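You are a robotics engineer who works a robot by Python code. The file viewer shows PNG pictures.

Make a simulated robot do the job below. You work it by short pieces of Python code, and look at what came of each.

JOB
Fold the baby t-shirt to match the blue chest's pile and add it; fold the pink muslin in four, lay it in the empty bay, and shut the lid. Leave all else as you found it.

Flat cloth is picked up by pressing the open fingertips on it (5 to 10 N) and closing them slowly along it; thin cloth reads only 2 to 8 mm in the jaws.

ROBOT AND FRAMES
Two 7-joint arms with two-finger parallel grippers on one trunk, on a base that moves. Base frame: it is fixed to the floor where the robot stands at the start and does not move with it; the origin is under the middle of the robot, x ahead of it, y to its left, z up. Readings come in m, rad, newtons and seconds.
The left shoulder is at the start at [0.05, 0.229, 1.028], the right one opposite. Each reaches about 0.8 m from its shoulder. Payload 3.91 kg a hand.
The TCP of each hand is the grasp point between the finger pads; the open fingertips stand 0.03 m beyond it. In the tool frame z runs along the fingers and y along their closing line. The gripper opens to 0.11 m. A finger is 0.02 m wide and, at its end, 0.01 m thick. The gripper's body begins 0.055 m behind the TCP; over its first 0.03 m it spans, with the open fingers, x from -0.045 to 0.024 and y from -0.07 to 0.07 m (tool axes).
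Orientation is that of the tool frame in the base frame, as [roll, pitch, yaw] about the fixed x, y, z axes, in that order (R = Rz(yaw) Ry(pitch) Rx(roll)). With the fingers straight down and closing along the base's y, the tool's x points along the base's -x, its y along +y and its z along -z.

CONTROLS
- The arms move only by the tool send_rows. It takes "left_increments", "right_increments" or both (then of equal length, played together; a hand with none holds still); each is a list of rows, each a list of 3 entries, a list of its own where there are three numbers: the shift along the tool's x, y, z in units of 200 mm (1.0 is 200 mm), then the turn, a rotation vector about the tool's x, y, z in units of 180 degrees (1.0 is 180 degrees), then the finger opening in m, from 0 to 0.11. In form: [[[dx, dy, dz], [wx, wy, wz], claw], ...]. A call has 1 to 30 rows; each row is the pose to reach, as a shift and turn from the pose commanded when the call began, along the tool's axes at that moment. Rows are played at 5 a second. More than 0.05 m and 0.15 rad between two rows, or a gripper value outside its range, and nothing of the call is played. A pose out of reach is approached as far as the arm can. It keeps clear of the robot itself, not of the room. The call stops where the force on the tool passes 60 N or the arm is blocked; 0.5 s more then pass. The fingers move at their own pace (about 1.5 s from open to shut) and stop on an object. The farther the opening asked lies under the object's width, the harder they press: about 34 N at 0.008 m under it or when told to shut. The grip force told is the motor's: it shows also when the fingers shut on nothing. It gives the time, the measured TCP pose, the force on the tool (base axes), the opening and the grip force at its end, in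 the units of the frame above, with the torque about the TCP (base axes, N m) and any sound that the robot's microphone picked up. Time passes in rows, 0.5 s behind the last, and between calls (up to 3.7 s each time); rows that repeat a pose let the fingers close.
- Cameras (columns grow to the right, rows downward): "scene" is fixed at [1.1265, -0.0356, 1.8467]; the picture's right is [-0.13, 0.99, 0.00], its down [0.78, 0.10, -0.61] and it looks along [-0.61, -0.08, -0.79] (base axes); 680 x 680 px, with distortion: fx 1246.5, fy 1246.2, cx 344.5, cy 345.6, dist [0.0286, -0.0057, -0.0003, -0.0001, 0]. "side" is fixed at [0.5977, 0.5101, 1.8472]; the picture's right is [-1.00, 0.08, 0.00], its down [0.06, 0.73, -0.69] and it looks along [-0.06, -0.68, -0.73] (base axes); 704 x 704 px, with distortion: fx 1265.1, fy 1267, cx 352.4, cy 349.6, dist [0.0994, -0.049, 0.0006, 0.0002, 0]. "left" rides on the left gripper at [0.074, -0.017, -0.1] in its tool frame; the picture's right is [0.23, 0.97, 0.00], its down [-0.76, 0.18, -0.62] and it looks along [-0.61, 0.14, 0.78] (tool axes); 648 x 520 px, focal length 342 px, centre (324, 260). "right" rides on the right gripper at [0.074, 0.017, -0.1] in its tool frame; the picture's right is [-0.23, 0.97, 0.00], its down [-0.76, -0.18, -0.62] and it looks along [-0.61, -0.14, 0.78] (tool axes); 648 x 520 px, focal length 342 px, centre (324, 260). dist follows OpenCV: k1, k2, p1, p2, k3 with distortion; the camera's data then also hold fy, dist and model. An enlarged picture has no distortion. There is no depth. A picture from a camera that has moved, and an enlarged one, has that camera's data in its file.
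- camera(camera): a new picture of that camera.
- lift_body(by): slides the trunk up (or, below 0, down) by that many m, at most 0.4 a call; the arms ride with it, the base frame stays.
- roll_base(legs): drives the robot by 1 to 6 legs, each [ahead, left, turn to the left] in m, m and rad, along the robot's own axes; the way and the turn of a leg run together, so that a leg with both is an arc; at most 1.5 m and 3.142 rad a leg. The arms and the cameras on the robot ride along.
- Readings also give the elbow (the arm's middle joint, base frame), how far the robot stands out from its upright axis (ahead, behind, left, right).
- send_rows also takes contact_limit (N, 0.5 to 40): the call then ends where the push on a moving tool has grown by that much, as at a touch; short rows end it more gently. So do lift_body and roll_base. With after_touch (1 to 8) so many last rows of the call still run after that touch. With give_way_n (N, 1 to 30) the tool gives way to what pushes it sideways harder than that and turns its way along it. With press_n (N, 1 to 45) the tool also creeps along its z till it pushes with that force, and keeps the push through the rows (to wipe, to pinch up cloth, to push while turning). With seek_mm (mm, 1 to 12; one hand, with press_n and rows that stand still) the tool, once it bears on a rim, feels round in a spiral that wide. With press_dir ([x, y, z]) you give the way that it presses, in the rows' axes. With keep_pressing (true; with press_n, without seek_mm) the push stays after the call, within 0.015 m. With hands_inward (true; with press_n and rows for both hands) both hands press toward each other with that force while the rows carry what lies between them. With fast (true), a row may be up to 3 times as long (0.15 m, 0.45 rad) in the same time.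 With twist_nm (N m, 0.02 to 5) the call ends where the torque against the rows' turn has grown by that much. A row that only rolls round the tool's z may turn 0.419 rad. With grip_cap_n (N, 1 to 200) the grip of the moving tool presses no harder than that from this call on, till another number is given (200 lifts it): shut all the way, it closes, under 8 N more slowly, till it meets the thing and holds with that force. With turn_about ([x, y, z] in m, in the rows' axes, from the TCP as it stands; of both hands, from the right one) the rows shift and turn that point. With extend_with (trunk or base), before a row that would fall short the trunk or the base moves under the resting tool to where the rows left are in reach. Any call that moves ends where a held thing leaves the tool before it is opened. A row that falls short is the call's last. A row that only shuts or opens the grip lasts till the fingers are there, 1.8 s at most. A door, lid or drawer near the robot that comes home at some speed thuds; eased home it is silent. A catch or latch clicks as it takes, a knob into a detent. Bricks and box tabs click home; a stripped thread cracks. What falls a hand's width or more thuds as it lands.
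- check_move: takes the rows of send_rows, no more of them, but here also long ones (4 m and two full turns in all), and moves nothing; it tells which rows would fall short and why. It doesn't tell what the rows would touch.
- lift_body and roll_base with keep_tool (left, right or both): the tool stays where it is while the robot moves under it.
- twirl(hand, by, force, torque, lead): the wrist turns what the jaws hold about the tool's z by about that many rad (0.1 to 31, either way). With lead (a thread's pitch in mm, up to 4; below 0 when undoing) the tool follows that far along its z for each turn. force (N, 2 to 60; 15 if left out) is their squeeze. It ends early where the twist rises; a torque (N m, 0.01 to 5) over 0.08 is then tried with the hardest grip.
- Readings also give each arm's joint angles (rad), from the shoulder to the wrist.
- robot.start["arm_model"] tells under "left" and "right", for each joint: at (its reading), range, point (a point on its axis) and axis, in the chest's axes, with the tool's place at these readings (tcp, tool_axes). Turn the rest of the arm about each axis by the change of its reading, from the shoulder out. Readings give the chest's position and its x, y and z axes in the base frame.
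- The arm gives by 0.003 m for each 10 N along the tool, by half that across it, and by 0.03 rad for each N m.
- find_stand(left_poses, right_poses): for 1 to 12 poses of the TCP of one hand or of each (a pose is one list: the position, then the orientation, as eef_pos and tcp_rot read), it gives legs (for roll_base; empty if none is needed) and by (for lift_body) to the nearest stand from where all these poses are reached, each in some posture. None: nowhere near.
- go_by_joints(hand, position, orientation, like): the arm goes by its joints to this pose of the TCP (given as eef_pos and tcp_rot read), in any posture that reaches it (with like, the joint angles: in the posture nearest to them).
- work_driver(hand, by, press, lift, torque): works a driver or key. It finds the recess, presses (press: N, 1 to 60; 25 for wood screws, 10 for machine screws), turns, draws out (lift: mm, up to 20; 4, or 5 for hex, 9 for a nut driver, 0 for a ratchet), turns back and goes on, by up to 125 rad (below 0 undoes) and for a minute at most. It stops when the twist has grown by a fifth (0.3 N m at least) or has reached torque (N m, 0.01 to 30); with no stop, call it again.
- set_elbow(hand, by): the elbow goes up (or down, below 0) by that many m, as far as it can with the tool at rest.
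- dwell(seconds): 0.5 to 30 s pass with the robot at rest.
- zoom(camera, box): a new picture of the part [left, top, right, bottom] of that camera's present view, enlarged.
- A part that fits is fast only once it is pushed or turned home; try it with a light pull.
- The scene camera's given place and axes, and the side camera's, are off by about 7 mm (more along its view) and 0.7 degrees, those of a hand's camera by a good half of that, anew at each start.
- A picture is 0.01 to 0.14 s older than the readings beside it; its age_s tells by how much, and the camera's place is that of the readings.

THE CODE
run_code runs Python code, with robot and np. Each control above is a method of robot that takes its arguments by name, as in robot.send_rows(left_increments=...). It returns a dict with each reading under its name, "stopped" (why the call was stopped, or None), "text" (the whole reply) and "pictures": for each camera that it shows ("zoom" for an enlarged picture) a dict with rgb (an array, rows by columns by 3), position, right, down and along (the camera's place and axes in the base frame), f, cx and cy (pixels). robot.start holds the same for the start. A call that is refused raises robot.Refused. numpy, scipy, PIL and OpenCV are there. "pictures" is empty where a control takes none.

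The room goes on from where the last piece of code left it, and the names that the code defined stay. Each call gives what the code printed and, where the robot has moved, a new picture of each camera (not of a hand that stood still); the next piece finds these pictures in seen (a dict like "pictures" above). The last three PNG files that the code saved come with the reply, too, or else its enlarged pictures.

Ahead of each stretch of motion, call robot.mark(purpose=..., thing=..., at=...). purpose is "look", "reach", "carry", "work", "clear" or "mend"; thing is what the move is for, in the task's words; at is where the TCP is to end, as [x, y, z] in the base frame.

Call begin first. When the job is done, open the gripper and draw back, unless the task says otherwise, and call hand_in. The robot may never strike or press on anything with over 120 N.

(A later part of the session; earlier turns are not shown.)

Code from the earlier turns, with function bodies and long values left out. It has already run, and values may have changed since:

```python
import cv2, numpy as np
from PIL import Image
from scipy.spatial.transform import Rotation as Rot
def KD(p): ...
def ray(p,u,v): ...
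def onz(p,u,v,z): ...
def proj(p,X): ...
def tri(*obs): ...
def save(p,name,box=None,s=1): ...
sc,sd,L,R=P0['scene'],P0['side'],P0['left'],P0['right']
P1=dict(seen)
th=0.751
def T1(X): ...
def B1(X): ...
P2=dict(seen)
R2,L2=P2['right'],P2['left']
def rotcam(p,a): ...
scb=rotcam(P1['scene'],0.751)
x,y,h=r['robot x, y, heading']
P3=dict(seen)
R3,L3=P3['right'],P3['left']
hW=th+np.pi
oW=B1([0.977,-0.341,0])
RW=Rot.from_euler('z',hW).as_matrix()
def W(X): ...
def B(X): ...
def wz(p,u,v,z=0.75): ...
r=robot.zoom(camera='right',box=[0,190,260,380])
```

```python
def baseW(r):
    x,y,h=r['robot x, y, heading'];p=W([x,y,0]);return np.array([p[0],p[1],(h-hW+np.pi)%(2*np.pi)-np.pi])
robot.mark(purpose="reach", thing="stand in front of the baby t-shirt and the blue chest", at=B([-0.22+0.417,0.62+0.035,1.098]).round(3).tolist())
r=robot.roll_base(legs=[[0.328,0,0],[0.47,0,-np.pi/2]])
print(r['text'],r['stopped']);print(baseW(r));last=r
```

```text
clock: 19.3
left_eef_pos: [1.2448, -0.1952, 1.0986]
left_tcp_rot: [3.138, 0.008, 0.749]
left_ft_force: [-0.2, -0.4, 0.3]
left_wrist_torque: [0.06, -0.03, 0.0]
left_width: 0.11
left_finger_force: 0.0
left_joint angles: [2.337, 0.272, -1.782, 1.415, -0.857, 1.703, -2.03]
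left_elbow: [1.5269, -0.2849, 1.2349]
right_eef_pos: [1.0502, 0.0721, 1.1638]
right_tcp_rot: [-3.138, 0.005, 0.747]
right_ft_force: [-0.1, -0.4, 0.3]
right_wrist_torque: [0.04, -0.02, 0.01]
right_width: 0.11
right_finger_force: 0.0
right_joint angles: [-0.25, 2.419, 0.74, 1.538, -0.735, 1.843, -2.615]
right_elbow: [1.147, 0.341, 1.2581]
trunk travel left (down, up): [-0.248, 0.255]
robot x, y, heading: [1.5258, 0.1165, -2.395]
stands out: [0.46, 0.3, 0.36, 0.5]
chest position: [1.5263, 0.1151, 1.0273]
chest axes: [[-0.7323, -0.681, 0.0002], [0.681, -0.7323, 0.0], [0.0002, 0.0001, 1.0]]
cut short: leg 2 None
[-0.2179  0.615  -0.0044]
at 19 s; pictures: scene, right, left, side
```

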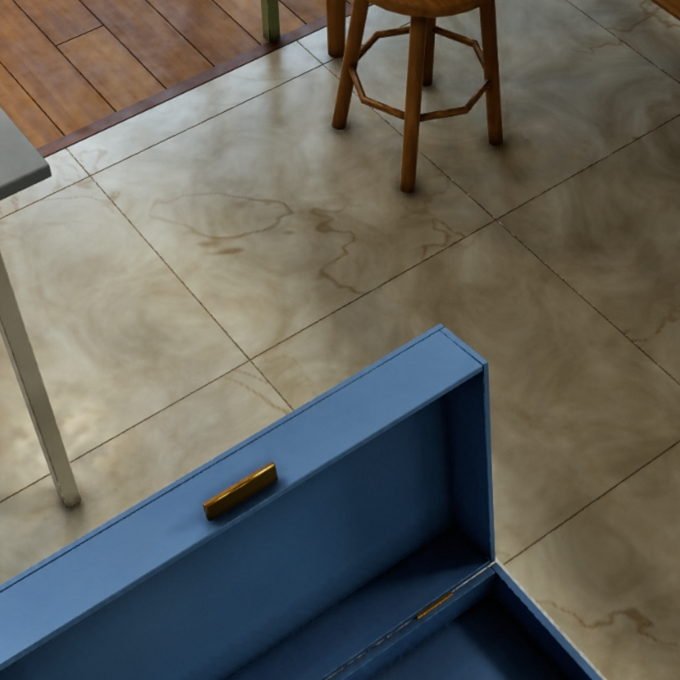

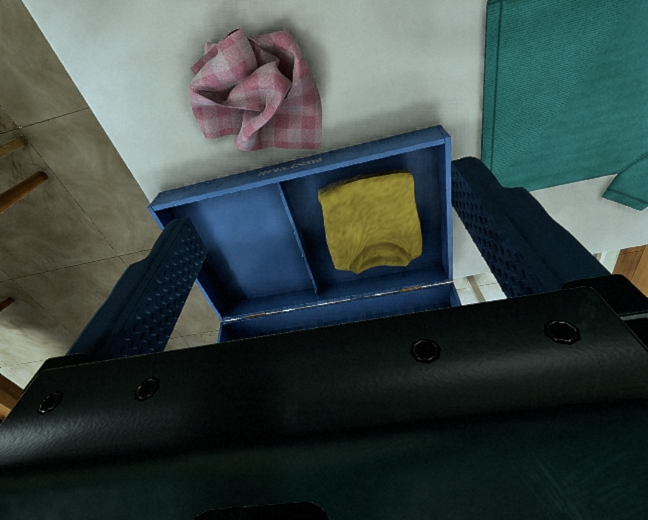

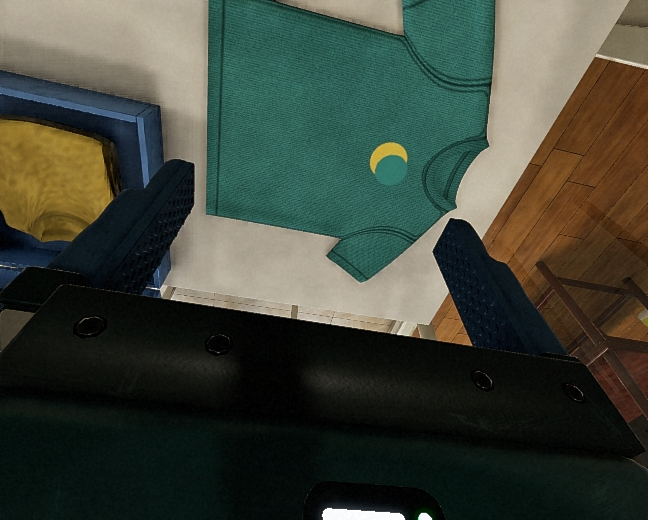

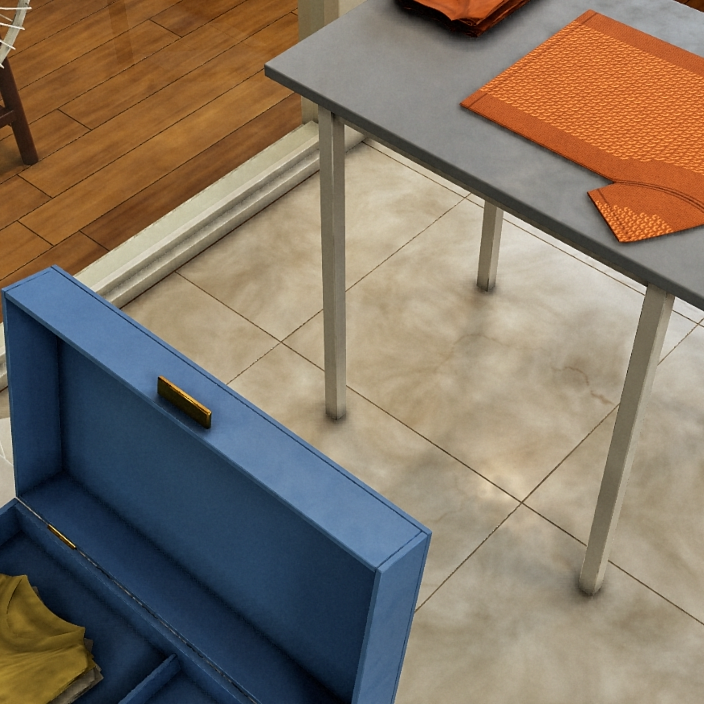

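```python
P4=dict(seen);R4,L4=P4['right'],P4['left']
zp_R=robot.zoom(camera='right',box=[300,160,445,280])['pictures']['zoom']
zp_L=robot.zoom(camera='left',box=[0,105,180,250])['pictures']['zoom']
zm_R=robot.zoom(camera='right',box=[175,20,345,160])['pictures']['zoom']
print({k:v for k,v in zp_R.items() if k!='rgb'})
```

```text
{'position': array([1.1165, 0.1103, 1.2646]), 'right': array([ 0.4935, -0.8697, -0.0015]), 'down': array([-0.6766, -0.3851,  0.6276]), 'along': array([-0.5464, -0.3087, -0.7785]), 'f': 1480.1, 'cx': 113.8, 'cy': 433.3, 'age_s': 0.021}
at 19 s; pictures: 020_zoom.png, 021_zoom.png, 022_zoom.png
```

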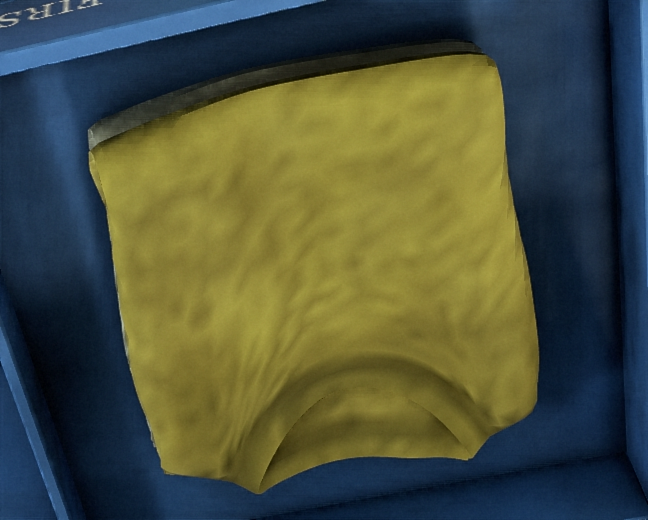

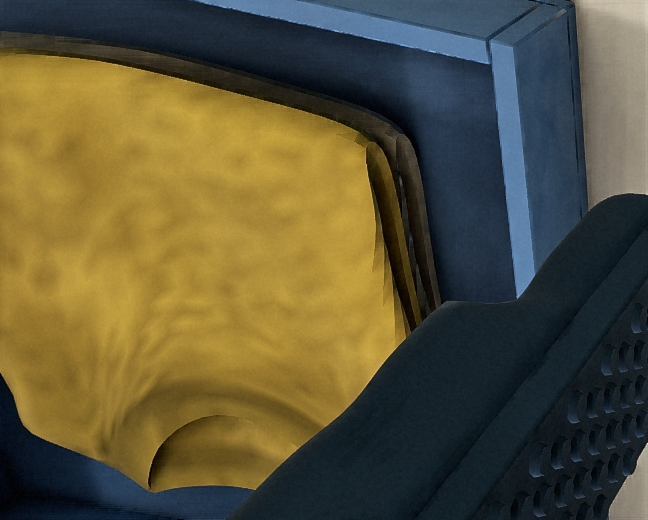

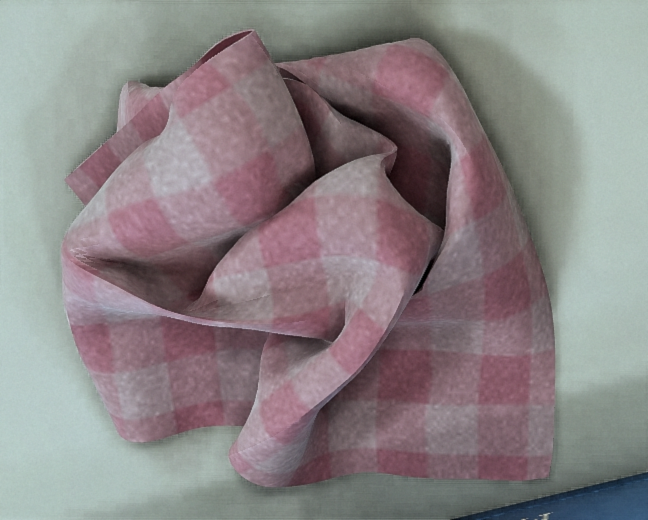

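```python
from PIL import ImageDraw
def top(p,x0,x1,y0,y1,z=0.75,res=0.001,name=None,grid=0.05,marks=None):
    xs=np.arange(x1,x0,-res);ys=np.arange(y1,y0,-res)
    XX,YY=np.meshgrid(xs,ys,indexing='ij')
    Pw=np.stack([XX,YY,np.full_like(XX,z)],-1).reshape(-1,3)
    Pb=B(Pw);Rm=np.array([p['right'],p['down'],p['along']]);Y=(Pb-np.array(p['position']))@Rm.T
    if p.get('dist') is None:
        zz=np.where(Y[:,2]>1e-3,Y[:,2],np.nan)
        uv=np.stack([p['cx']+p['f']*Y[:,0]/zz,p['cy']+p.get('fy',p['f'])*Y[:,1]/zz],-1);uv=np.nan_to_num(uv,nan=-10)
    else: uv=proj(p,Pb)
    im=cv2.remap(p['rgb'],uv[:,0].reshape(XX.shape).astype(np.float32),uv[:,1].reshape(XX.shape).astype(np.float32),cv2.INTER_CUBIC)
    I=Image.fromarray(im);d=ImageDraw.Draw(I,'RGBA')
    if grid:
        for x in np.arange(np.ceil(x0/grid)*grid,x1,grid):
            v=(x1-x)/res;d.line([(0,v),(I.width,v)],fill=(255,255,255,70));d.text((2,v-11),'%.2f'%x,fill=(255,40,40,255))
        for y in np.arange(np.ceil(y0/grid)*grid,y1,grid):
            u=(y1-y)/res;d.line([(u,0),(u,I.height)],fill=(255,255,255,70));d.text((u+2,2),'%.2f'%y,fill=(255,40,40,255))
    for m in (marks or []):
        u=(y1-m[1])/res;v=(x1-m[0])/res;d.ellipse([u-3,v-3,u+3,v+3],outline=(255,0,0,255))
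    if name: I.save(name)
    return I
top(L4,0.0,0.65,0.3,1.0,name='a.png',res=0.0008)
top(R4,0.0,0.65,-0.05,0.8,name='b.png',res=0.0009)
def triW(*o):
    X,e=tri(*o);return W(X),e
print('neck pt right',triW((zp_R,260,492),(zp_L,152,491)))
print('pile front-left corner',triW((zp_R,495,60),(zp_L,368,143)))
print('chest front-left top outer',triW((R4,449,137),(L4,143,117)))
print('chest front-left bottom',triW((R4,441,126),(L4,160,106)))
print('hem far corner',triW((L4,207,213),(R3,3,251)))
print('far sleeve',triW((L4,326,257),(R4,603,197),(R3,58,331)),triW((L4,361,282),(R4,643,210)))
```

```text
neck pt right (array([0.4962, 0.3043, 0.7995]), [0.0011, 0.0011])
pile front-left corner (array([0.3249, 0.414 , 0.8009]), [0.002, 0.002])
chest front-left top outer (array([0.28  , 0.4652, 0.8057]), [0.0014, 0.0014])
chest front-left bottom (array([0.2805, 0.4667, 0.7595]), [0.0014, 0.0014])
hem far corner (array([0.4151, 0.5267, 0.7715]), [0.0005, 0.0005])
far sleeve (array([0.4345, 0.7079, 0.7969]), [0.0012, 0.0098, 0.009]) (array([0.4878, 0.7811, 0.7776]), [0.0015, 0.0015])
at 19 s; pictures: a.png, b.png
```

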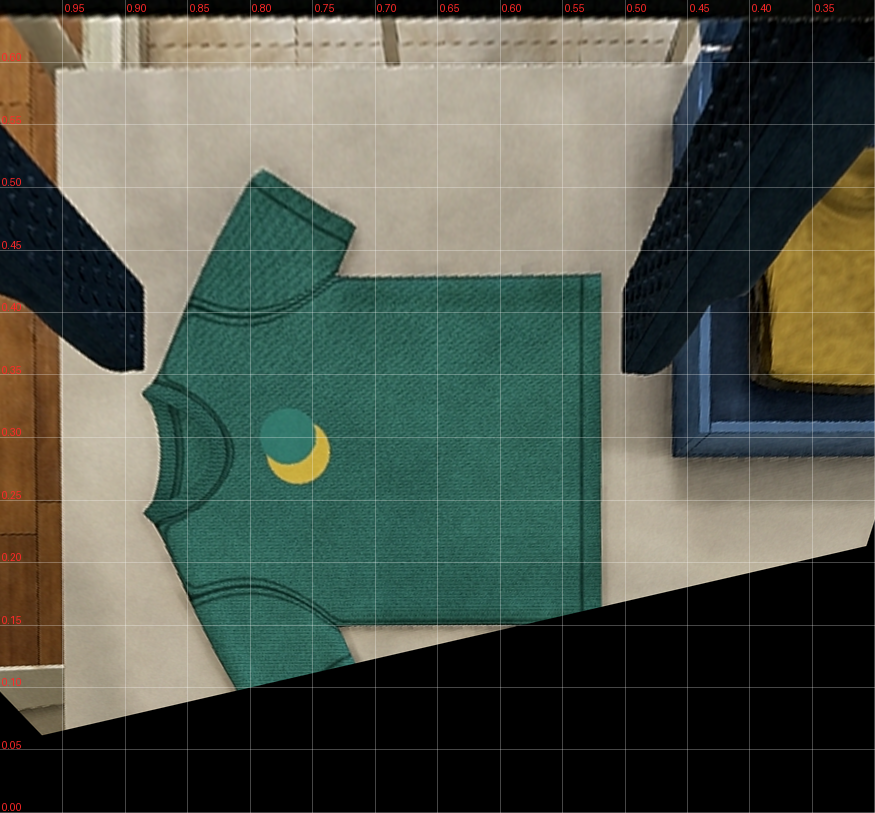

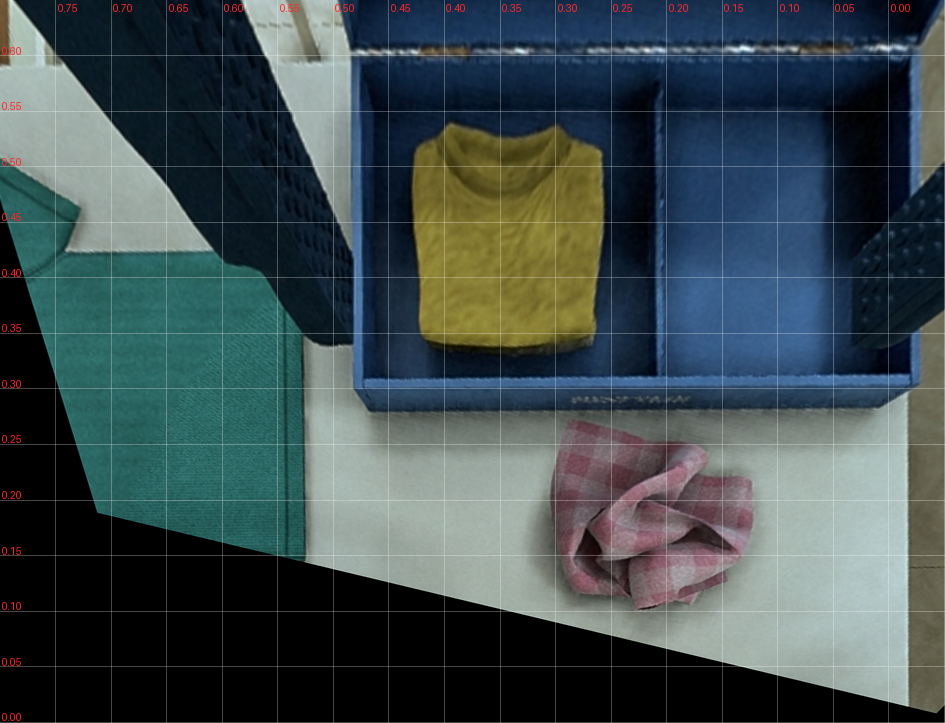

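```python
a=robot.zoom(camera='left',box=[400,120,520,220])
a=robot.zoom(camera='left',box=[310,210,430,300])
a=robot.zoom(camera='right',box=[450,0,570,100])
```

```text
at 19 s; pictures: 023_zoom.png, 024_zoom.png, 025_zoom.png
```

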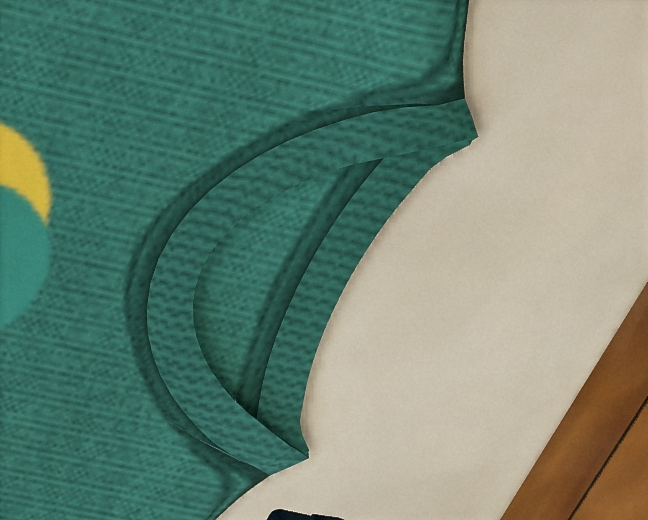

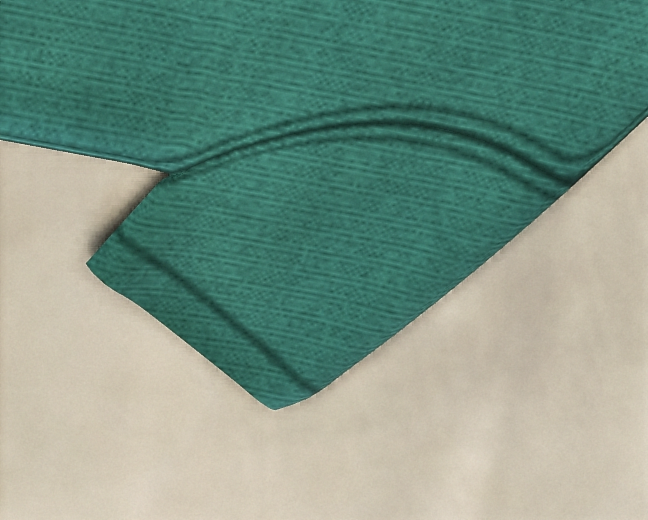

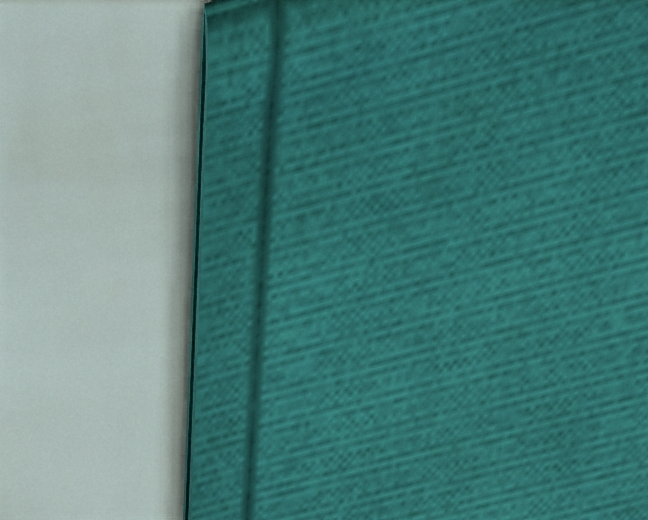

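```python
from scipy.optimize import least_squares
AM=robot.start['arm_model']
def rotax(a,t):
    a=np.array(a,float);a/=np.linalg.norm(a);return Rot.from_rotvec(a*t).as_matrix()
def fk(h,q,full=False):
    m=AM[h];Rm=np.eye(3);t=np.zeros(3);pts=[]
    for i in range(7):
        p=np.array(m['point'][i]);pts.append(Rm@p+t)
        Ri=rotax(m['axis'][i],q[i]-m['at'][i]);t=t+Rm@(p-Ri@p);Rm=Rm@Ri
    pos=Rm@np.array(m['tcp'])+t;Rt=Rm@np.array(m['tool_axes']).T
    return (pos,Rt,np.array(pts)) if full else (pos,Rt)
def chestW(r):
    return W(r['chest position']),RW.T@np.array(r['chest axes']).T
def poseW(r,h):
    return W(r[h+'_eef_pos']),RW.T@Rot.from_euler('xyz',r[h+'_tcp_rot']).as_matrix()
def ori(az,lean=(0,0)):
    # tool x at azimuth az (deg, W frame), fingers down; lean=(deg toward +X, deg toward +Y) of the finger direction
    a=np.radians(az);x=np.array([np.cos(a),np.sin(a),0]);z=np.array([0,0,-1.]);R0=np.stack([x,np.cross(z,x),z],1)
    return Rot.from_rotvec(np.radians([lean[1],-lean[0],0])).as_matrix()@R0
def ik(h,p,Rt,q0,ch):
    c,Rc=ch;pl=Rc.T@(np.array(p)-c);Rl=Rc.T@Rt;rg=np.array(AM[h]['range'])
    q0=np.clip(np.array(q0,float),rg[:,0]+0.02,rg[:,1]-0.02)
    def f(q):
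        a,b=fk(h,q);return np.concatenate([(a-pl)*10,Rot.from_matrix(b@Rl.T).as_rotvec()*2,0.01*(q-q0)])
    s=least_squares(f,q0,bounds=(rg[:,0]+0.01,rg[:,1]-0.01));e=f(s.x)
    return s.x,np.linalg.norm(e[:3])/10,np.linalg.norm(e[3:6])/2,fk(h,s.x,True)[2]@Rc.T+c
ch=chestW(last);print(ch)
for h in ('left','right'):
    a,b=fk(h,last[h+'_joint angles']);print(ch[1]@a+ch[0],poseW(last,h)[0],np.abs(ch[1]@b-poseW(last,h)[1]).max())
qL=np.array(last['left_joint angles']);qR=np.array(last['right_joint angles'])
def flip(q):
    q=np.array(q,float).copy();w=lambda a:(a+np.pi)%(2*np.pi)-np.pi
    q[4]=w(q[4]+np.pi);q[5]=-q[5];q[6]=w(q[6]+np.pi);return q
for h,q,az,Y in (('left',qL,90,0.84),('right',qR,-90,0.537)):
  for nm,qq in (('spin',q+np.array([0,0,0,0,0,0,4.5])),('flip',flip(q))):
    for p in ([0.208,Y,0.92],[0.208,Y,0.78],[0.14,Y,1.11],[0.36,Y,0.88],[0.14,Y,0.79]):
        qq,e1,e2,pts=ik(h,p,ori(az),qq,ch);print(h,nm,p,qq.round(2),round(e1,4),round(e2,3),'elbow',pts[3].round(2))
I=top(R4,0.28,0.56,0.2,0.48,z=0.8,res=0.0004,name='a.png',grid=0.02)
```

```text
(array([-0.2173,  0.6164,  1.0273]), array([[ 1.    ,  0.0019, -0.0002],
       [-0.0019,  1.    ,  0.0001],
       [ 0.0002,  0.    ,  1.    ]]))
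[0.2004 0.6509 1.0985] [0.2002 0.6511 1.0986] 0.002363788996664772
[0.1602 0.3227 1.1639] [0.1601 0.3229 1.1638] 0.0024566731070327554
left spin [0.208, 0.84, 0.92] [ 2.18  0.86 -2.07  1.91 -1.21  1.44  2.5 ] 0.0 0.0 elbow [0.02 1.07 1.14]
left spin [0.208, 0.84, 0.78] [ 1.92  0.83 -2.2   1.93 -1.47  1.15  2.58] 0.0 0.0 elbow [0.05 1.06 1.09]
left spin [0.14, 0.84, 1.11] [ 2.51  0.85 -1.85  1.8  -0.87  1.86  2.54] 0.0 0.0 elbow [-0.03  1.07  1.2 ]
left spin [0.36, 0.84, 0.88] [ 1.9   0.52 -2.04  1.18 -1.19  1.42  2.14] 0.0 0.0 elbow [0.1  0.98 1.11]
left spin [0.14, 0.84, 0.79] [ 1.92  0.98 -2.15  2.21 -1.58  1.23  2.75] 0.0 0.0 elbow [0.01 1.09 1.08]
left flip [0.208, 0.84, 0.92] [ 2.05  0.9  -1.9   1.91  1.87 -1.52 -0.61] 0.0 0.0 elbow [0.02 1.08 1.12]
left flip [0.208, 0.84, 0.78] [ 1.8   0.88 -2.04  1.93  1.6  -1.24 -0.55] 0.0 0.0 elbow [0.04 1.07 1.07]
left flip [0.14, 0.84, 1.11] [ 2.39  0.87 -1.69  1.8   2.22 -1.93 -0.55] 0.0 0.0 elbow [-0.02  1.07  1.18]
left flip [0.36, 0.84, 0.88] [ 1.84  0.54 -1.92  1.18  1.86 -1.47 -0.99] 0.0 0.0 elbow [0.1  0.99 1.09]
left flip [0.14, 0.84, 0.79] [ 1.81  1.01 -2.02  2.21  1.53 -1.3  -0.4 ] 0.0 0.0 elbow [0.01 1.1  1.06]
right spin [0.208, 0.537, 0.92] [-1.14  2.56  1.33  1.88 -1.24  1.39  2.8 ] 0.017 0.08 elbow [0.08 0.23 1.13]
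right spin [0.208, 0.537, 0.78] [-1.14  2.56  0.92  2.   -1.4   0.91  2.83] 0.0424 0.161 elbow [0.08 0.23 1.13]
right spin [0.14, 0.537, 1.11] [-0.84  2.56  1.57  1.78 -0.88  1.73  2.85] 0.0192 0.09 elbow [0.03 0.23 1.21]
right spin [0.36, 0.537, 0.88] [-1.14  2.56  1.11  1.6  -1.24  1.07  2.47] 0.0677 0.286 elbow [0.08 0.23 1.13]
right spin [0.14, 0.537, 0.79] [-1.14  2.56  0.97  2.16 -1.44  0.98  2.99] 0.0281 0.112 elbow [0.08 0.23 1.13]
right flip [0.208, 0.537, 0.92] [-1.14  2.56  1.33  1.88  1.91 -1.39 -0.34] 0.017 0.08 elbow [0.08 0.23 1.13]
right flip [0.208, 0.537, 0.78] [-1.14  2.56  0.92  2.    1.74 -0.91 -0.31] 0.0424 0.161 elbow [0.08 0.23 1.13]
right flip [0.14, 0.537, 1.11] [-0.84  2.56  1.57  1.78  2.26 -1.73 -0.29] 0.0192 0.089 elbow [0.03 0.23 1.21]
right flip [0.36, 0.537, 0.88] [-1.14  2.56  1.11  1.6   1.91 -1.07 -0.67] 0.0677 0.286 elbow [0.08 0.23 1.13]
right flip [0.14, 0.537, 0.79] [-1.14  2.56  0.97  2.18  1.68 -0.98 -0.11] 0.028 0.111 elbow [0.08 0.23 1.13]
at 19 s; pictures: a.png
```

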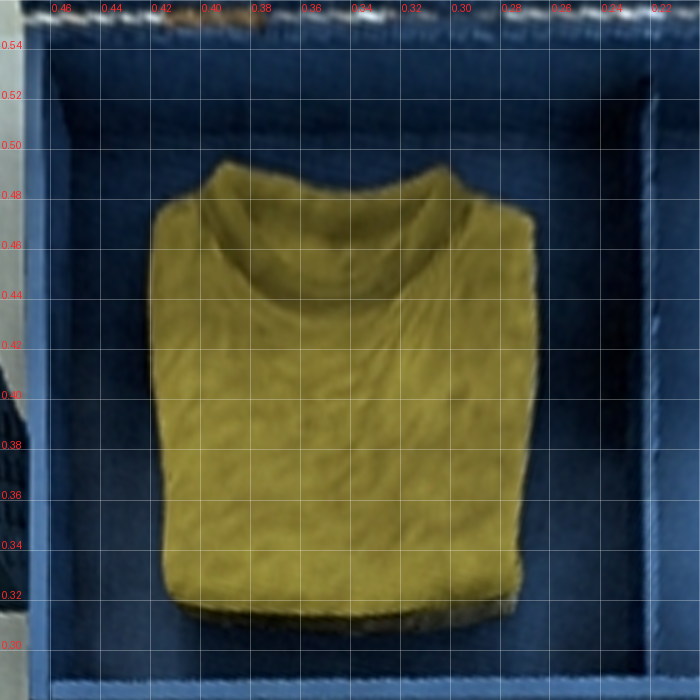

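```python
rng=np.random.default_rng(0)
def margin(h,q):
    rg=np.array(AM[h]['range']);return np.minimum(q-rg[:,0],rg[:,1]-q)
def ikm(h,p,Rt,q0,ch,w=0.02):
    c,Rc=ch;pl=Rc.T@(np.array(p)-c);Rl=Rc.T@Rt;rg=np.array(AM[h]['range']);mid=rg.mean(1);half=(rg[:,1]-rg[:,0])/2
    q0=np.clip(np.array(q0,float),rg[:,0]+0.02,rg[:,1]-0.02)
    def f(q):
        a,b=fk(h,q);return np.concatenate([(a-pl)*10,Rot.from_matrix(b@Rl.T).as_rotvec()*2,w*((q-mid)/half)**3])
    s=least_squares(f,q0,bounds=(rg[:,0]+0.01,rg[:,1]-0.01));e=f(s.x)
    return s.x,np.linalg.norm(e[:3])/10,np.linalg.norm(e[3:6])/2,fk(h,s.x,True)[2]@Rc.T+c
def allik(h,p,Rt,ch,n=30):
    rg=np.array(AM[h]['range']);out=[]
    for i in range(n):
        q,e1,e2,pts=ikm(h,p,Rt,rng.uniform(rg[:,0],rg[:,1]),ch)
        if e1<0.002 and e2<0.02 and not any(np.abs(q-o[0]).max()<0.15 for o in out): out.append((q,pts[3]))
    return out
for h,az,Y in (('left',90,0.84),('right',-90,0.537)):
    for p in ([0.208,Y,0.78],[0.14,Y,1.11]):
        print(h,p)
        for q,e in allik(h,p,ori(az),ch): print('  ',q.round(2),'margin',margin(h,q).min().round(2),'elbow',e.round(2))
```

```text
left [0.208, 0.84, 0.78]
   [ 1.5   0.93 -1.67  1.93 -1.67  1.44  2.58] margin 0.42 elbow [0.03 1.08 1.01]
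   [-1.03  2.45  0.67  1.93 -1.32  0.95  2.54] margin 0.12 elbow [0.05 1.03 1.14]
   [ 1.49  0.93 -1.66  1.93  1.47 -1.45 -0.56] margin 0.56 elbow [0.03 1.08 1.01]
   [-1.06  2.43  0.7   1.93  1.8  -0.98 -0.59] margin 0.1 elbow [0.05 1.04 1.13]
left [0.14, 0.84, 1.11]
   [-0.32  2.41  0.86  1.8  -0.71  1.68  2.36] margin 0.15 elbow [-0.08  1.04  1.25]
   [ 2.42  0.86 -1.73  1.8   2.23 -1.91 -0.56] margin 0.09 elbow [-0.02  1.07  1.19]
   [ 2.53  0.85 -1.87  1.8  -0.87  1.86  2.53] margin 0.15 elbow [-0.03  1.06  1.2 ]
right [0.208, 0.537, 0.78]
   [ 1.58  0.49 -1.77  1.81 -1.61  1.38  2.89] margin 0.12 elbow [0.11 0.26 1.03]
   [ 1.55  0.5  -1.73  1.81  1.51 -1.41 -0.26] margin 0.6 elbow [0.11 0.26 1.02]
right [0.14, 0.537, 1.11]
   [ 2.54  0.44 -1.89  1.68 -0.7   1.65  2.7 ] margin 0.3 elbow [0.   0.27 1.26]
   [ 2.32  0.47 -1.6   1.68  2.28 -1.79 -0.3 ] margin 0.22 elbow [0.04 0.26 1.22]
at 19 s; pictures: none, as the robot has not moved
```

```python
qLt=ikm('left',[0.208,0.84,0.93],ori(90),[1.9,0.9,-1.8,1.9,1.8,-1.5,-0.56],ch)[0]
qRt=ikm('right',[0.208,0.537,0.93],ori(-90),[1.9,0.5,-1.7,1.8,1.8,-1.5,-0.3],ch)[0]
print(qLt,qRt)
for h,qa,qb in (('left',qL,qLt),('right',qR,qRt)):
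    pa=fk(h,qa)[0];pb=fk(h,qb)[0]
    for s in np.linspace(0,1,9):
        p,Rt,pts=fk(h,qa+(qb-qa)*s,True);d=p-pa;u=(pb-pa)/np.linalg.norm(pb-pa);t=np.clip(d@u,0,np.linalg.norm(pb-pa))
        print(h,round(s,2),(ch[1]@p+ch[0]).round(2),'off',np.linalg.norm(d-t*u).round(2),'elbow',(ch[1]@pts[3]+ch[0]).round(2),'z',Rt[:,2].round(2))
```

```text
[ 1.9553  0.9117 -1.7486  1.9048  1.8331 -1.6165 -0.5907] [ 1.9357  0.4921 -1.721   1.7802  1.8899 -1.5317 -0.3152]
left 0.0 [0.2  0.65 1.1 ] off 0.0 elbow [0.06 0.91 1.24] z [ 0.01  0.   -1.  ]
left 0.12 [0.18 0.58 1.11] off 0.07 elbow [0.06 0.93 1.22] z [-0.15 -0.51 -0.85]
left 0.25 [0.19 0.54 1.16] off 0.13 elbow [0.06 0.96 1.2 ] z [-0.15 -0.87 -0.46]
left 0.38 [0.24 0.54 1.22] off 0.17 elbow [0.06 0.98 1.19] z [ 0.09 -0.99 -0.07]
left 0.5 [0.31 0.59 1.23] off 0.18 elbow [0.06 1.   1.17] z [ 0.46 -0.88  0.1 ]
left 0.62 [0.37 0.66 1.17] off 0.19 elbow [0.06 1.02 1.15] z [ 0.77 -0.63 -0.06]
left 0.75 [0.38 0.73 1.08] off 0.18 elbow [0.05 1.04 1.13] z [ 0.82 -0.36 -0.45]
left 0.88 [0.32 0.79 0.98] off 0.11 elbow [0.04 1.06 1.12] z [ 0.52 -0.15 -0.84]
left 1.0 [0.21 0.84 0.93] off 0.0 elbow [0.03 1.08 1.1 ] z [-0.  0. -1.]
right 0.0 [0.16 0.32 1.16] off 0.0 elbow [-0.09  0.19  1.26] z [ 0.01 -0.   -1.  ]
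right 0.12 [0.18 0.3  1.19] off 0.04 elbow [-0.15  0.14  1.21] z [ 0.32  0.58 -0.75]
right 0.25 [0.2  0.25 1.24] off 0.11 elbow [-0.18  0.1   1.14] z [ 0.59  0.8  -0.14]
right 0.38 [0.25 0.18 1.25] off 0.19 elbow [-0.17  0.08  1.07] z [0.73 0.57 0.37]
right 0.5 [0.32 0.15 1.2 ] off 0.24 elbow [-0.12  0.08  1.01] z [0.86 0.26 0.43]
right 0.62 [0.4  0.24 1.11] off 0.26 elbow [-0.05  0.1   0.99] z [0.96 0.25 0.12]
right 0.75 [0.4  0.4  1.03] off 0.22 elbow [0.02 0.14 1.  ] z [ 0.82  0.47 -0.33]
right 0.88 [0.32 0.53 0.97] off 0.12 elbow [0.07 0.19 1.05] z [ 0.4   0.47 -0.78]
right 1.0 [0.21 0.54 0.93] off 0.0 elbow [0.1  0.26 1.13] z [-0.  0. -1.]
at 19 s; pictures: none, as the robot has not moved
```

```python
def toB(p,Rt): return B(p).tolist(),Rot.from_matrix(RW@Rt).as_euler('xyz').tolist()
def mark(purpose,thing,p): robot.mark(purpose=purpose,thing=thing,at=B(p).round(3).tolist())
def show(r,hs=('left','right')):
    print('t',r['clock'],'stopped:',r['stopped'])
    for h in hs:
        p,Rt=poseW(r,h)
        print(h,'p',p.round(4),'az',round(np.degrees(np.arctan2(Rt[1,0],Rt[0,0])),1),'z',Rt[:,2].round(2),'F',(RW.T@np.array(r[h+'_ft_force'])).round(1),'w',r[h+'_width'],'gf',r[h+'_finger_force'],'q',np.round(r[h+'_joint angles'],2))
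    known=('clock','left_','right_','trunk travel','robot x','stands out','chest ')
    for l in r['text'].split('\n'):
        if not l.startswith(known): print('  >>',l)
mark('reach','baby t-shirt, near shoulder',[0.208,0.84,0.93])
p,o=toB([0.208,0.84,0.93],ori(90))
try:
    last=robot.go_by_joints(hand='left',position=p,orientation=o,like=qLt.tolist());show(last,['left'])
    mark('reach','baby t-shirt, hem',[0.208,0.537,0.93])
    p,o=toB([0.208,0.537,0.93],ori(-90))
    last=robot.go_by_joints(hand='right',position=p,orientation=o,like=qRt.tolist());show(last)
except robot.Refused as e: print('refused',e)
```

```text
t 24.1 stopped: None
left p [0.208  0.8402 0.9295] az 90.1 z [ 0.  0. -1.] F [ 0.3 -0.3  0.1] w 0.11 gf 0.1 q [ 1.9   0.92 -1.69  1.91  1.81 -1.65 -0.58]
refused it found no way there; nothing moved
at 24 s; pictures: scene, left, side
```

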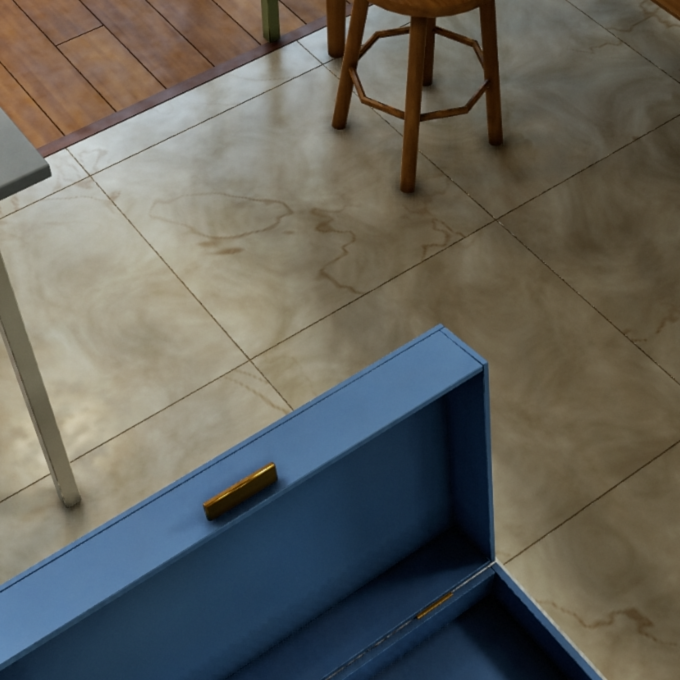

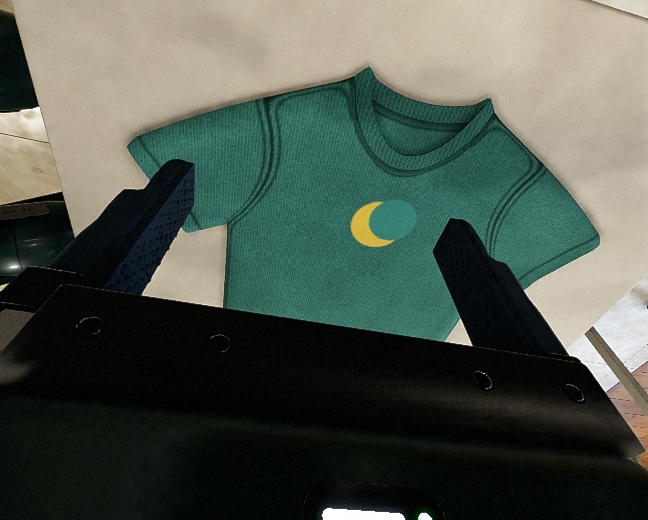

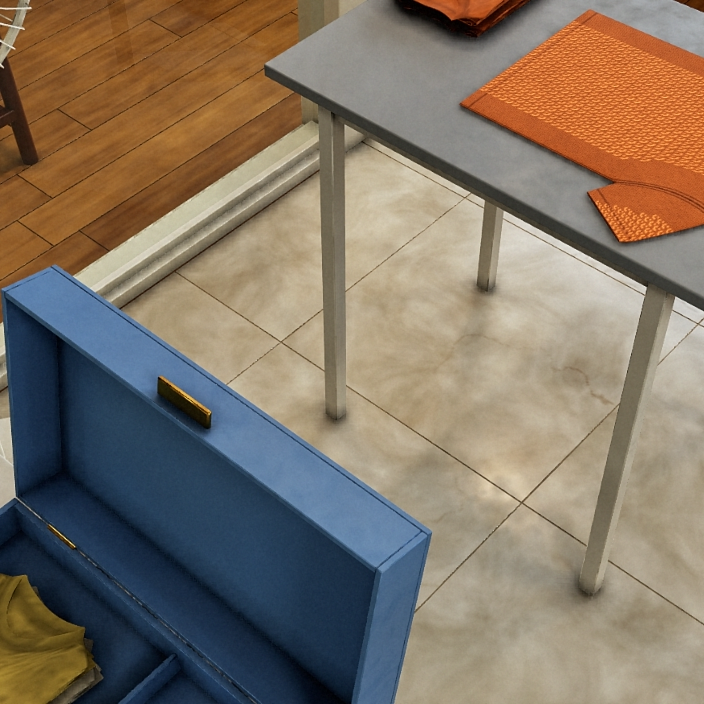

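```python
L5=seen['left']
def dev(h,qa,qb):
    pa=fk(h,qa)[0];pb=fk(h,qb)[0];m=0;low=9
    for s in np.linspace(0,1,21):
        p=fk(h,qa+(qb-qa)*s)[0];d=p-pa;u=(pb-pa)/np.linalg.norm(pb-pa);t=np.clip(d@u,0,np.linalg.norm(pb-pa));m=max(m,np.linalg.norm(d-t*u));low=min(low,p[2]-min(pa[2],pb[2]))
    return round(m,3),round(low,3)
ch=chestW(last)
for s in (0.6,0.66,0.72,0.78):
    qm=qR+(qRt-qR)*s;print(s,qm.round(2),dev('right',qR,qm),dev('right',qm,qRt))
qm=qR+(qRt-qR)*0.68
a,b=fk('right',qm);pm=ch[1]@a+ch[0];Rm_=ch[1]@b
try:
    p,o=toB(pm,Rm_)
    last=robot.go_by_joints(hand='right',position=p,orientation=o,like=qm.tolist());show(last,['right'])
    p,o=toB([0.208,0.537,0.93],ori(-90))
    last=robot.go_by_joints(hand='right',position=p,orientation=o,like=qRt.tolist());show(last)
except robot.Refused as e: print('refused',e)
```

```text
0.6 [ 1.06  1.26 -0.74  1.68  0.84 -0.18 -1.24] (np.float64(0.141), np.float64(0.0)) (np.float64(0.113), np.float64(0.0))
0.66 [ 1.19  1.15 -0.88  1.7   1.   -0.38 -1.1 ] (np.float64(0.182), np.float64(0.0)) (np.float64(0.089), np.float64(0.0))
0.72 [ 1.32  1.03 -1.03  1.71  1.15 -0.59 -0.96] (np.float64(0.214), np.float64(0.0)) (np.float64(0.066), np.float64(0.0))
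0.78 [ 1.45  0.92 -1.18  1.73  1.31 -0.79 -0.82] (np.float64(0.235), np.float64(0.0)) (np.float64(0.043), np.float64(0.0))
t 29.3 stopped: None
right p [0.4131 0.3054 1.0764] az -70.4 z [ 0.94  0.34 -0.07] F [-2.4  0.5 -1.5] w 0.11 gf 0.0 q [ 2.12  1.14 -2.08  1.7   0.44 -0.15 -0.08]
t 31.8 stopped: None
left p [0.2082 0.84   0.9297] az 90.0 z [ 0.  0. -1.] F [ 0.  -0.3  0.3] w 0.11 gf 0.1 q [ 1.91  0.92 -1.7   1.91  1.81 -1.64 -0.58]
right p [0.2074 0.5369 0.9304] az -90.0 z [ 0.  0. -1.] F [-0.2 -0.4 -0.5] w 0.11 gf 0.0 q [ 1.91  0.5  -1.69  1.79  1.87 -1.55 -0.3 ]
at 32 s; pictures: scene, right, side
```

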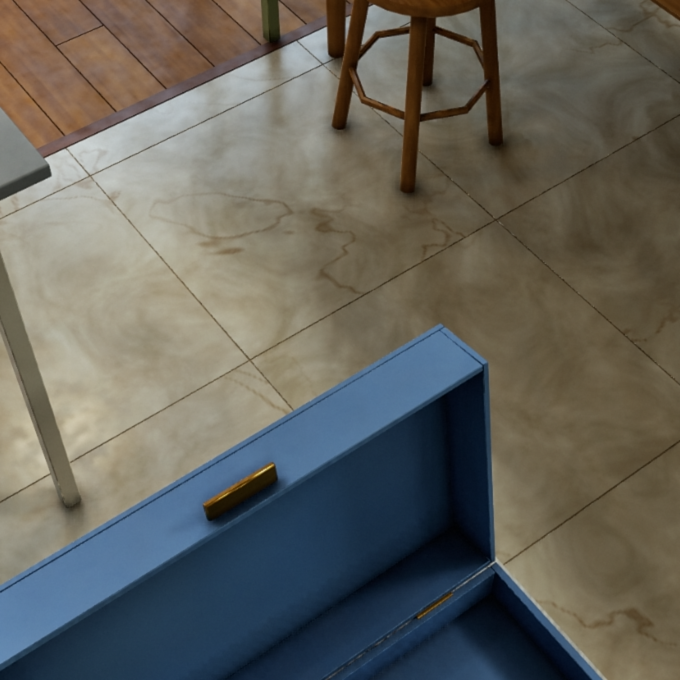

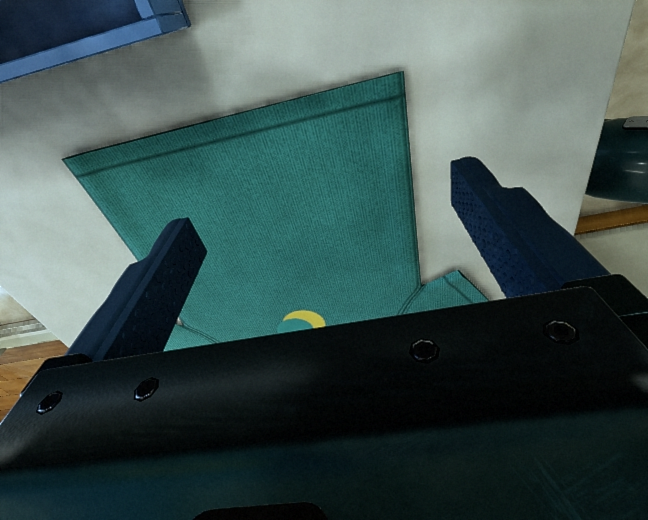

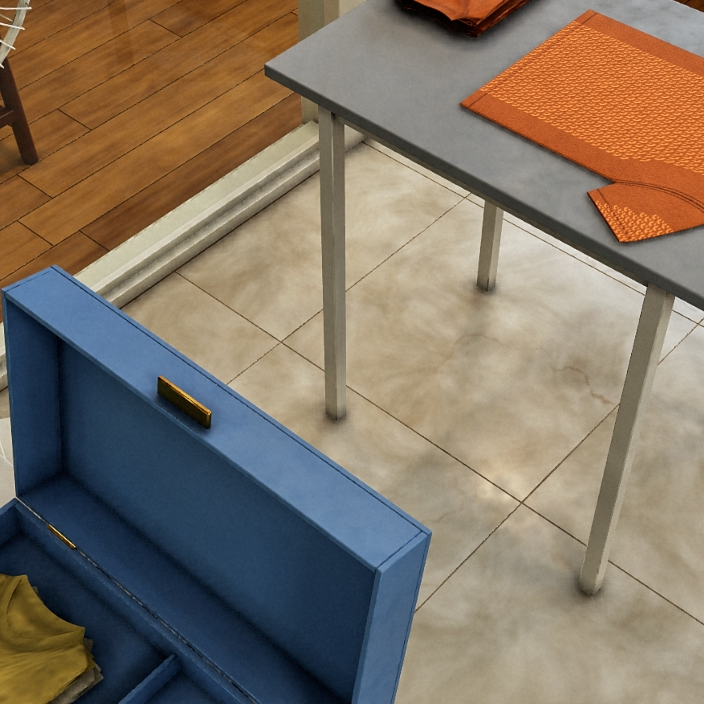

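```python
R5=seen['right']
print('neck far',triW((L5,491,99),(L4,456,207)),'neck near',triW((L5,370,67),(L4,489,146)))
print('far sleeve tip',triW((L5,600,245),(L4,361,282)))
print('near armpit',triW((L5,228,225),(R5,420,286),(L4,404,35)))
print('near sleeve low',triW((L5,189,232),(R5,458,269)))
print('hem far',triW((R5,62,159),(L4,207,213)))
a=top(L5,0.03,0.55,0.6,0.96,z=0.755,res=0.0007,grid=0.02);b=top(R5,0.03,0.55,0.44,0.8,z=0.755,res=0.0007,grid=0.02)
Image.fromarray(np.hstack([np.array(a),np.array(b)])).save('a.png')
z=robot.zoom(camera='right',box=[290,50,420,150])['pictures']['zoom'];save(z,'b.png')
z=robot.zoom(camera='right',box=[50,100,180,200])['pictures']['zoom'];save(z,'c.png')
```

```text
neck far (array([0.327 , 0.8794, 0.7602]), [0.0029, 0.0029]) neck near (array([0.2334, 0.8789, 0.7629]), [0.0031, 0.0031])
far sleeve tip (array([0.4977, 0.7849, 0.7635]), [0.0033, 0.0033])
near armpit (array([0.1459, 0.7278, 0.7651]), [0.0034, 0.0017, 0.002])
near sleeve low (array([0.1082, 0.7127, 0.7654]), [0.0004, 0.0004])
hem far (array([0.4266, 0.5225, 0.7564]), [0.0015, 0.0015])
at 32 s; pictures: a.png, b.png, c.png
```

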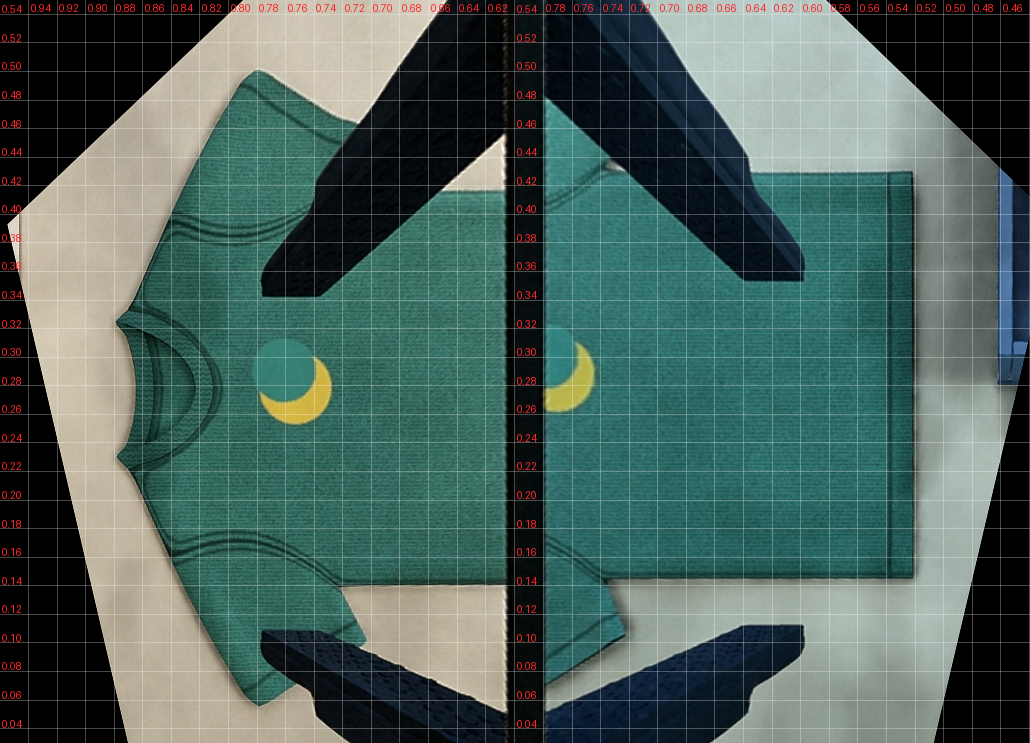

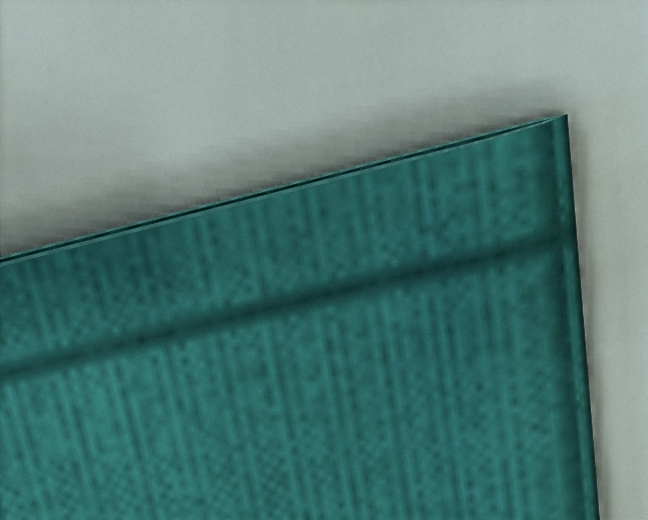

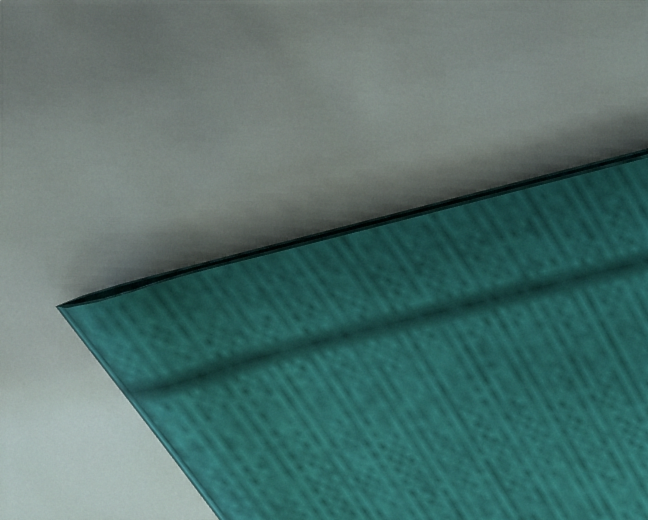

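```python
from scipy.spatial.transform import Slerp
from scipy.interpolate import PchipInterpolator
cmd={h:(*poseW(last,h),0.11) for h in ('left','right')}
def sync(h,w=None):
    cmd[h]=(*poseW(last,h),cmd[h][2] if w is None else w)
def path(h,wps,ns,smooth=True):
    # wps: list of (p,R,w) (None keeps the previous); ns: rows for each piece
    P=[np.array(cmd[h][0])];Rs=[cmd[h][1]];Ws=[cmd[h][2]]
    for p,Rt,w in wps:
        P.append(P[-1] if p is None else np.array(p,float));Rs.append(Rs[-1] if Rt is None else Rt);Ws.append(Ws[-1] if w is None else w)
    t=np.concatenate([[0],np.cumsum(ns)]);tt=np.arange(1,t[-1]+1)
    pp=PchipInterpolator(t,np.array(P))(tt) if (smooth and len(t)>2) else np.stack([np.interp(tt,t,np.array(P)[:,i]) for i in range(3)],1)
    rr=Slerp(t,Rot.from_matrix(np.array(Rs)))(tt).as_matrix();ww=np.interp(tt,t,Ws)
    return list(zip(pp,rr,ww))
def rows(h,pth):
    p0,R0,_=cmd[h]
    return [[(R0.T@(p-p0)/0.2).tolist(),(Rot.from_matrix(R0.T@Rt).as_rotvec()/np.pi).tolist(),float(np.clip(w,0,0.11))] for p,Rt,w in pth]
def go(L=None,R=None,check=False,quiet=False,**kw):
    global last
    a={}
    if L is not None: a['left_increments']=rows('left',L)
    if R is not None: a['right_increments']=rows('right',R)
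    if check:
        r=robot.check_move(**a);print(r['text']);return r
    last=robot.send_rows(**a,**kw)
    for h,pth in (('left',L),('right',R)):
        if pth is None: continue
        pm,Rm=poseW(last,h)
        if last['stopped'] or 'press_n' in kw or 'give_way_n' in kw or np.linalg.norm(pm-pth[-1][0])>0.004: cmd[h]=(pm,Rm,pth[-1][2])
        else: cmd[h]=pth[-1]
    if not quiet: show(last,[h for h,p in (('left',L),('right',R)) if p is not None])
    return last
def zoom(c,box,name=None):
    z=robot.zoom(camera=c,box=box)['pictures']['zoom']
    if name: save(z,name)
    return z
mark('reach','baby t-shirt, near fold line',[0.2,0.838,0.80])
Lp=path('left',[([0.199,0.838,0.80],ori(90),0.045)],[8]);Rp=path('right',[([0.207,0.538,0.80],ori(-90),0.045)],[8])
go(Lp,Rp)
```

```text
t 33.9 stopped: None
left p [0.1988 0.8371 0.8001] az 89.9 z [-0. -0. -1.] F [0.1 0.  0.4] w 0.0449 gf 0.1 q [ 1.66  0.94 -1.81  1.98  1.56 -1.4  -0.53]
right p [0.2072 0.5381 0.7991] az -90.2 z [-0. -0. -1.] F [ 0.2 -0.3  0.2] w 0.0452 gf 0.0 q [ 1.7   0.48 -1.84  1.82  1.63 -1.34 -0.25]
  >> left joints allow a turn about the tool's z of: [2.443, -3.491]
  >> right joints allow a turn about the tool's z of: [3.316, -2.618]
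at 34 s; pictures: scene, right, left, side
```

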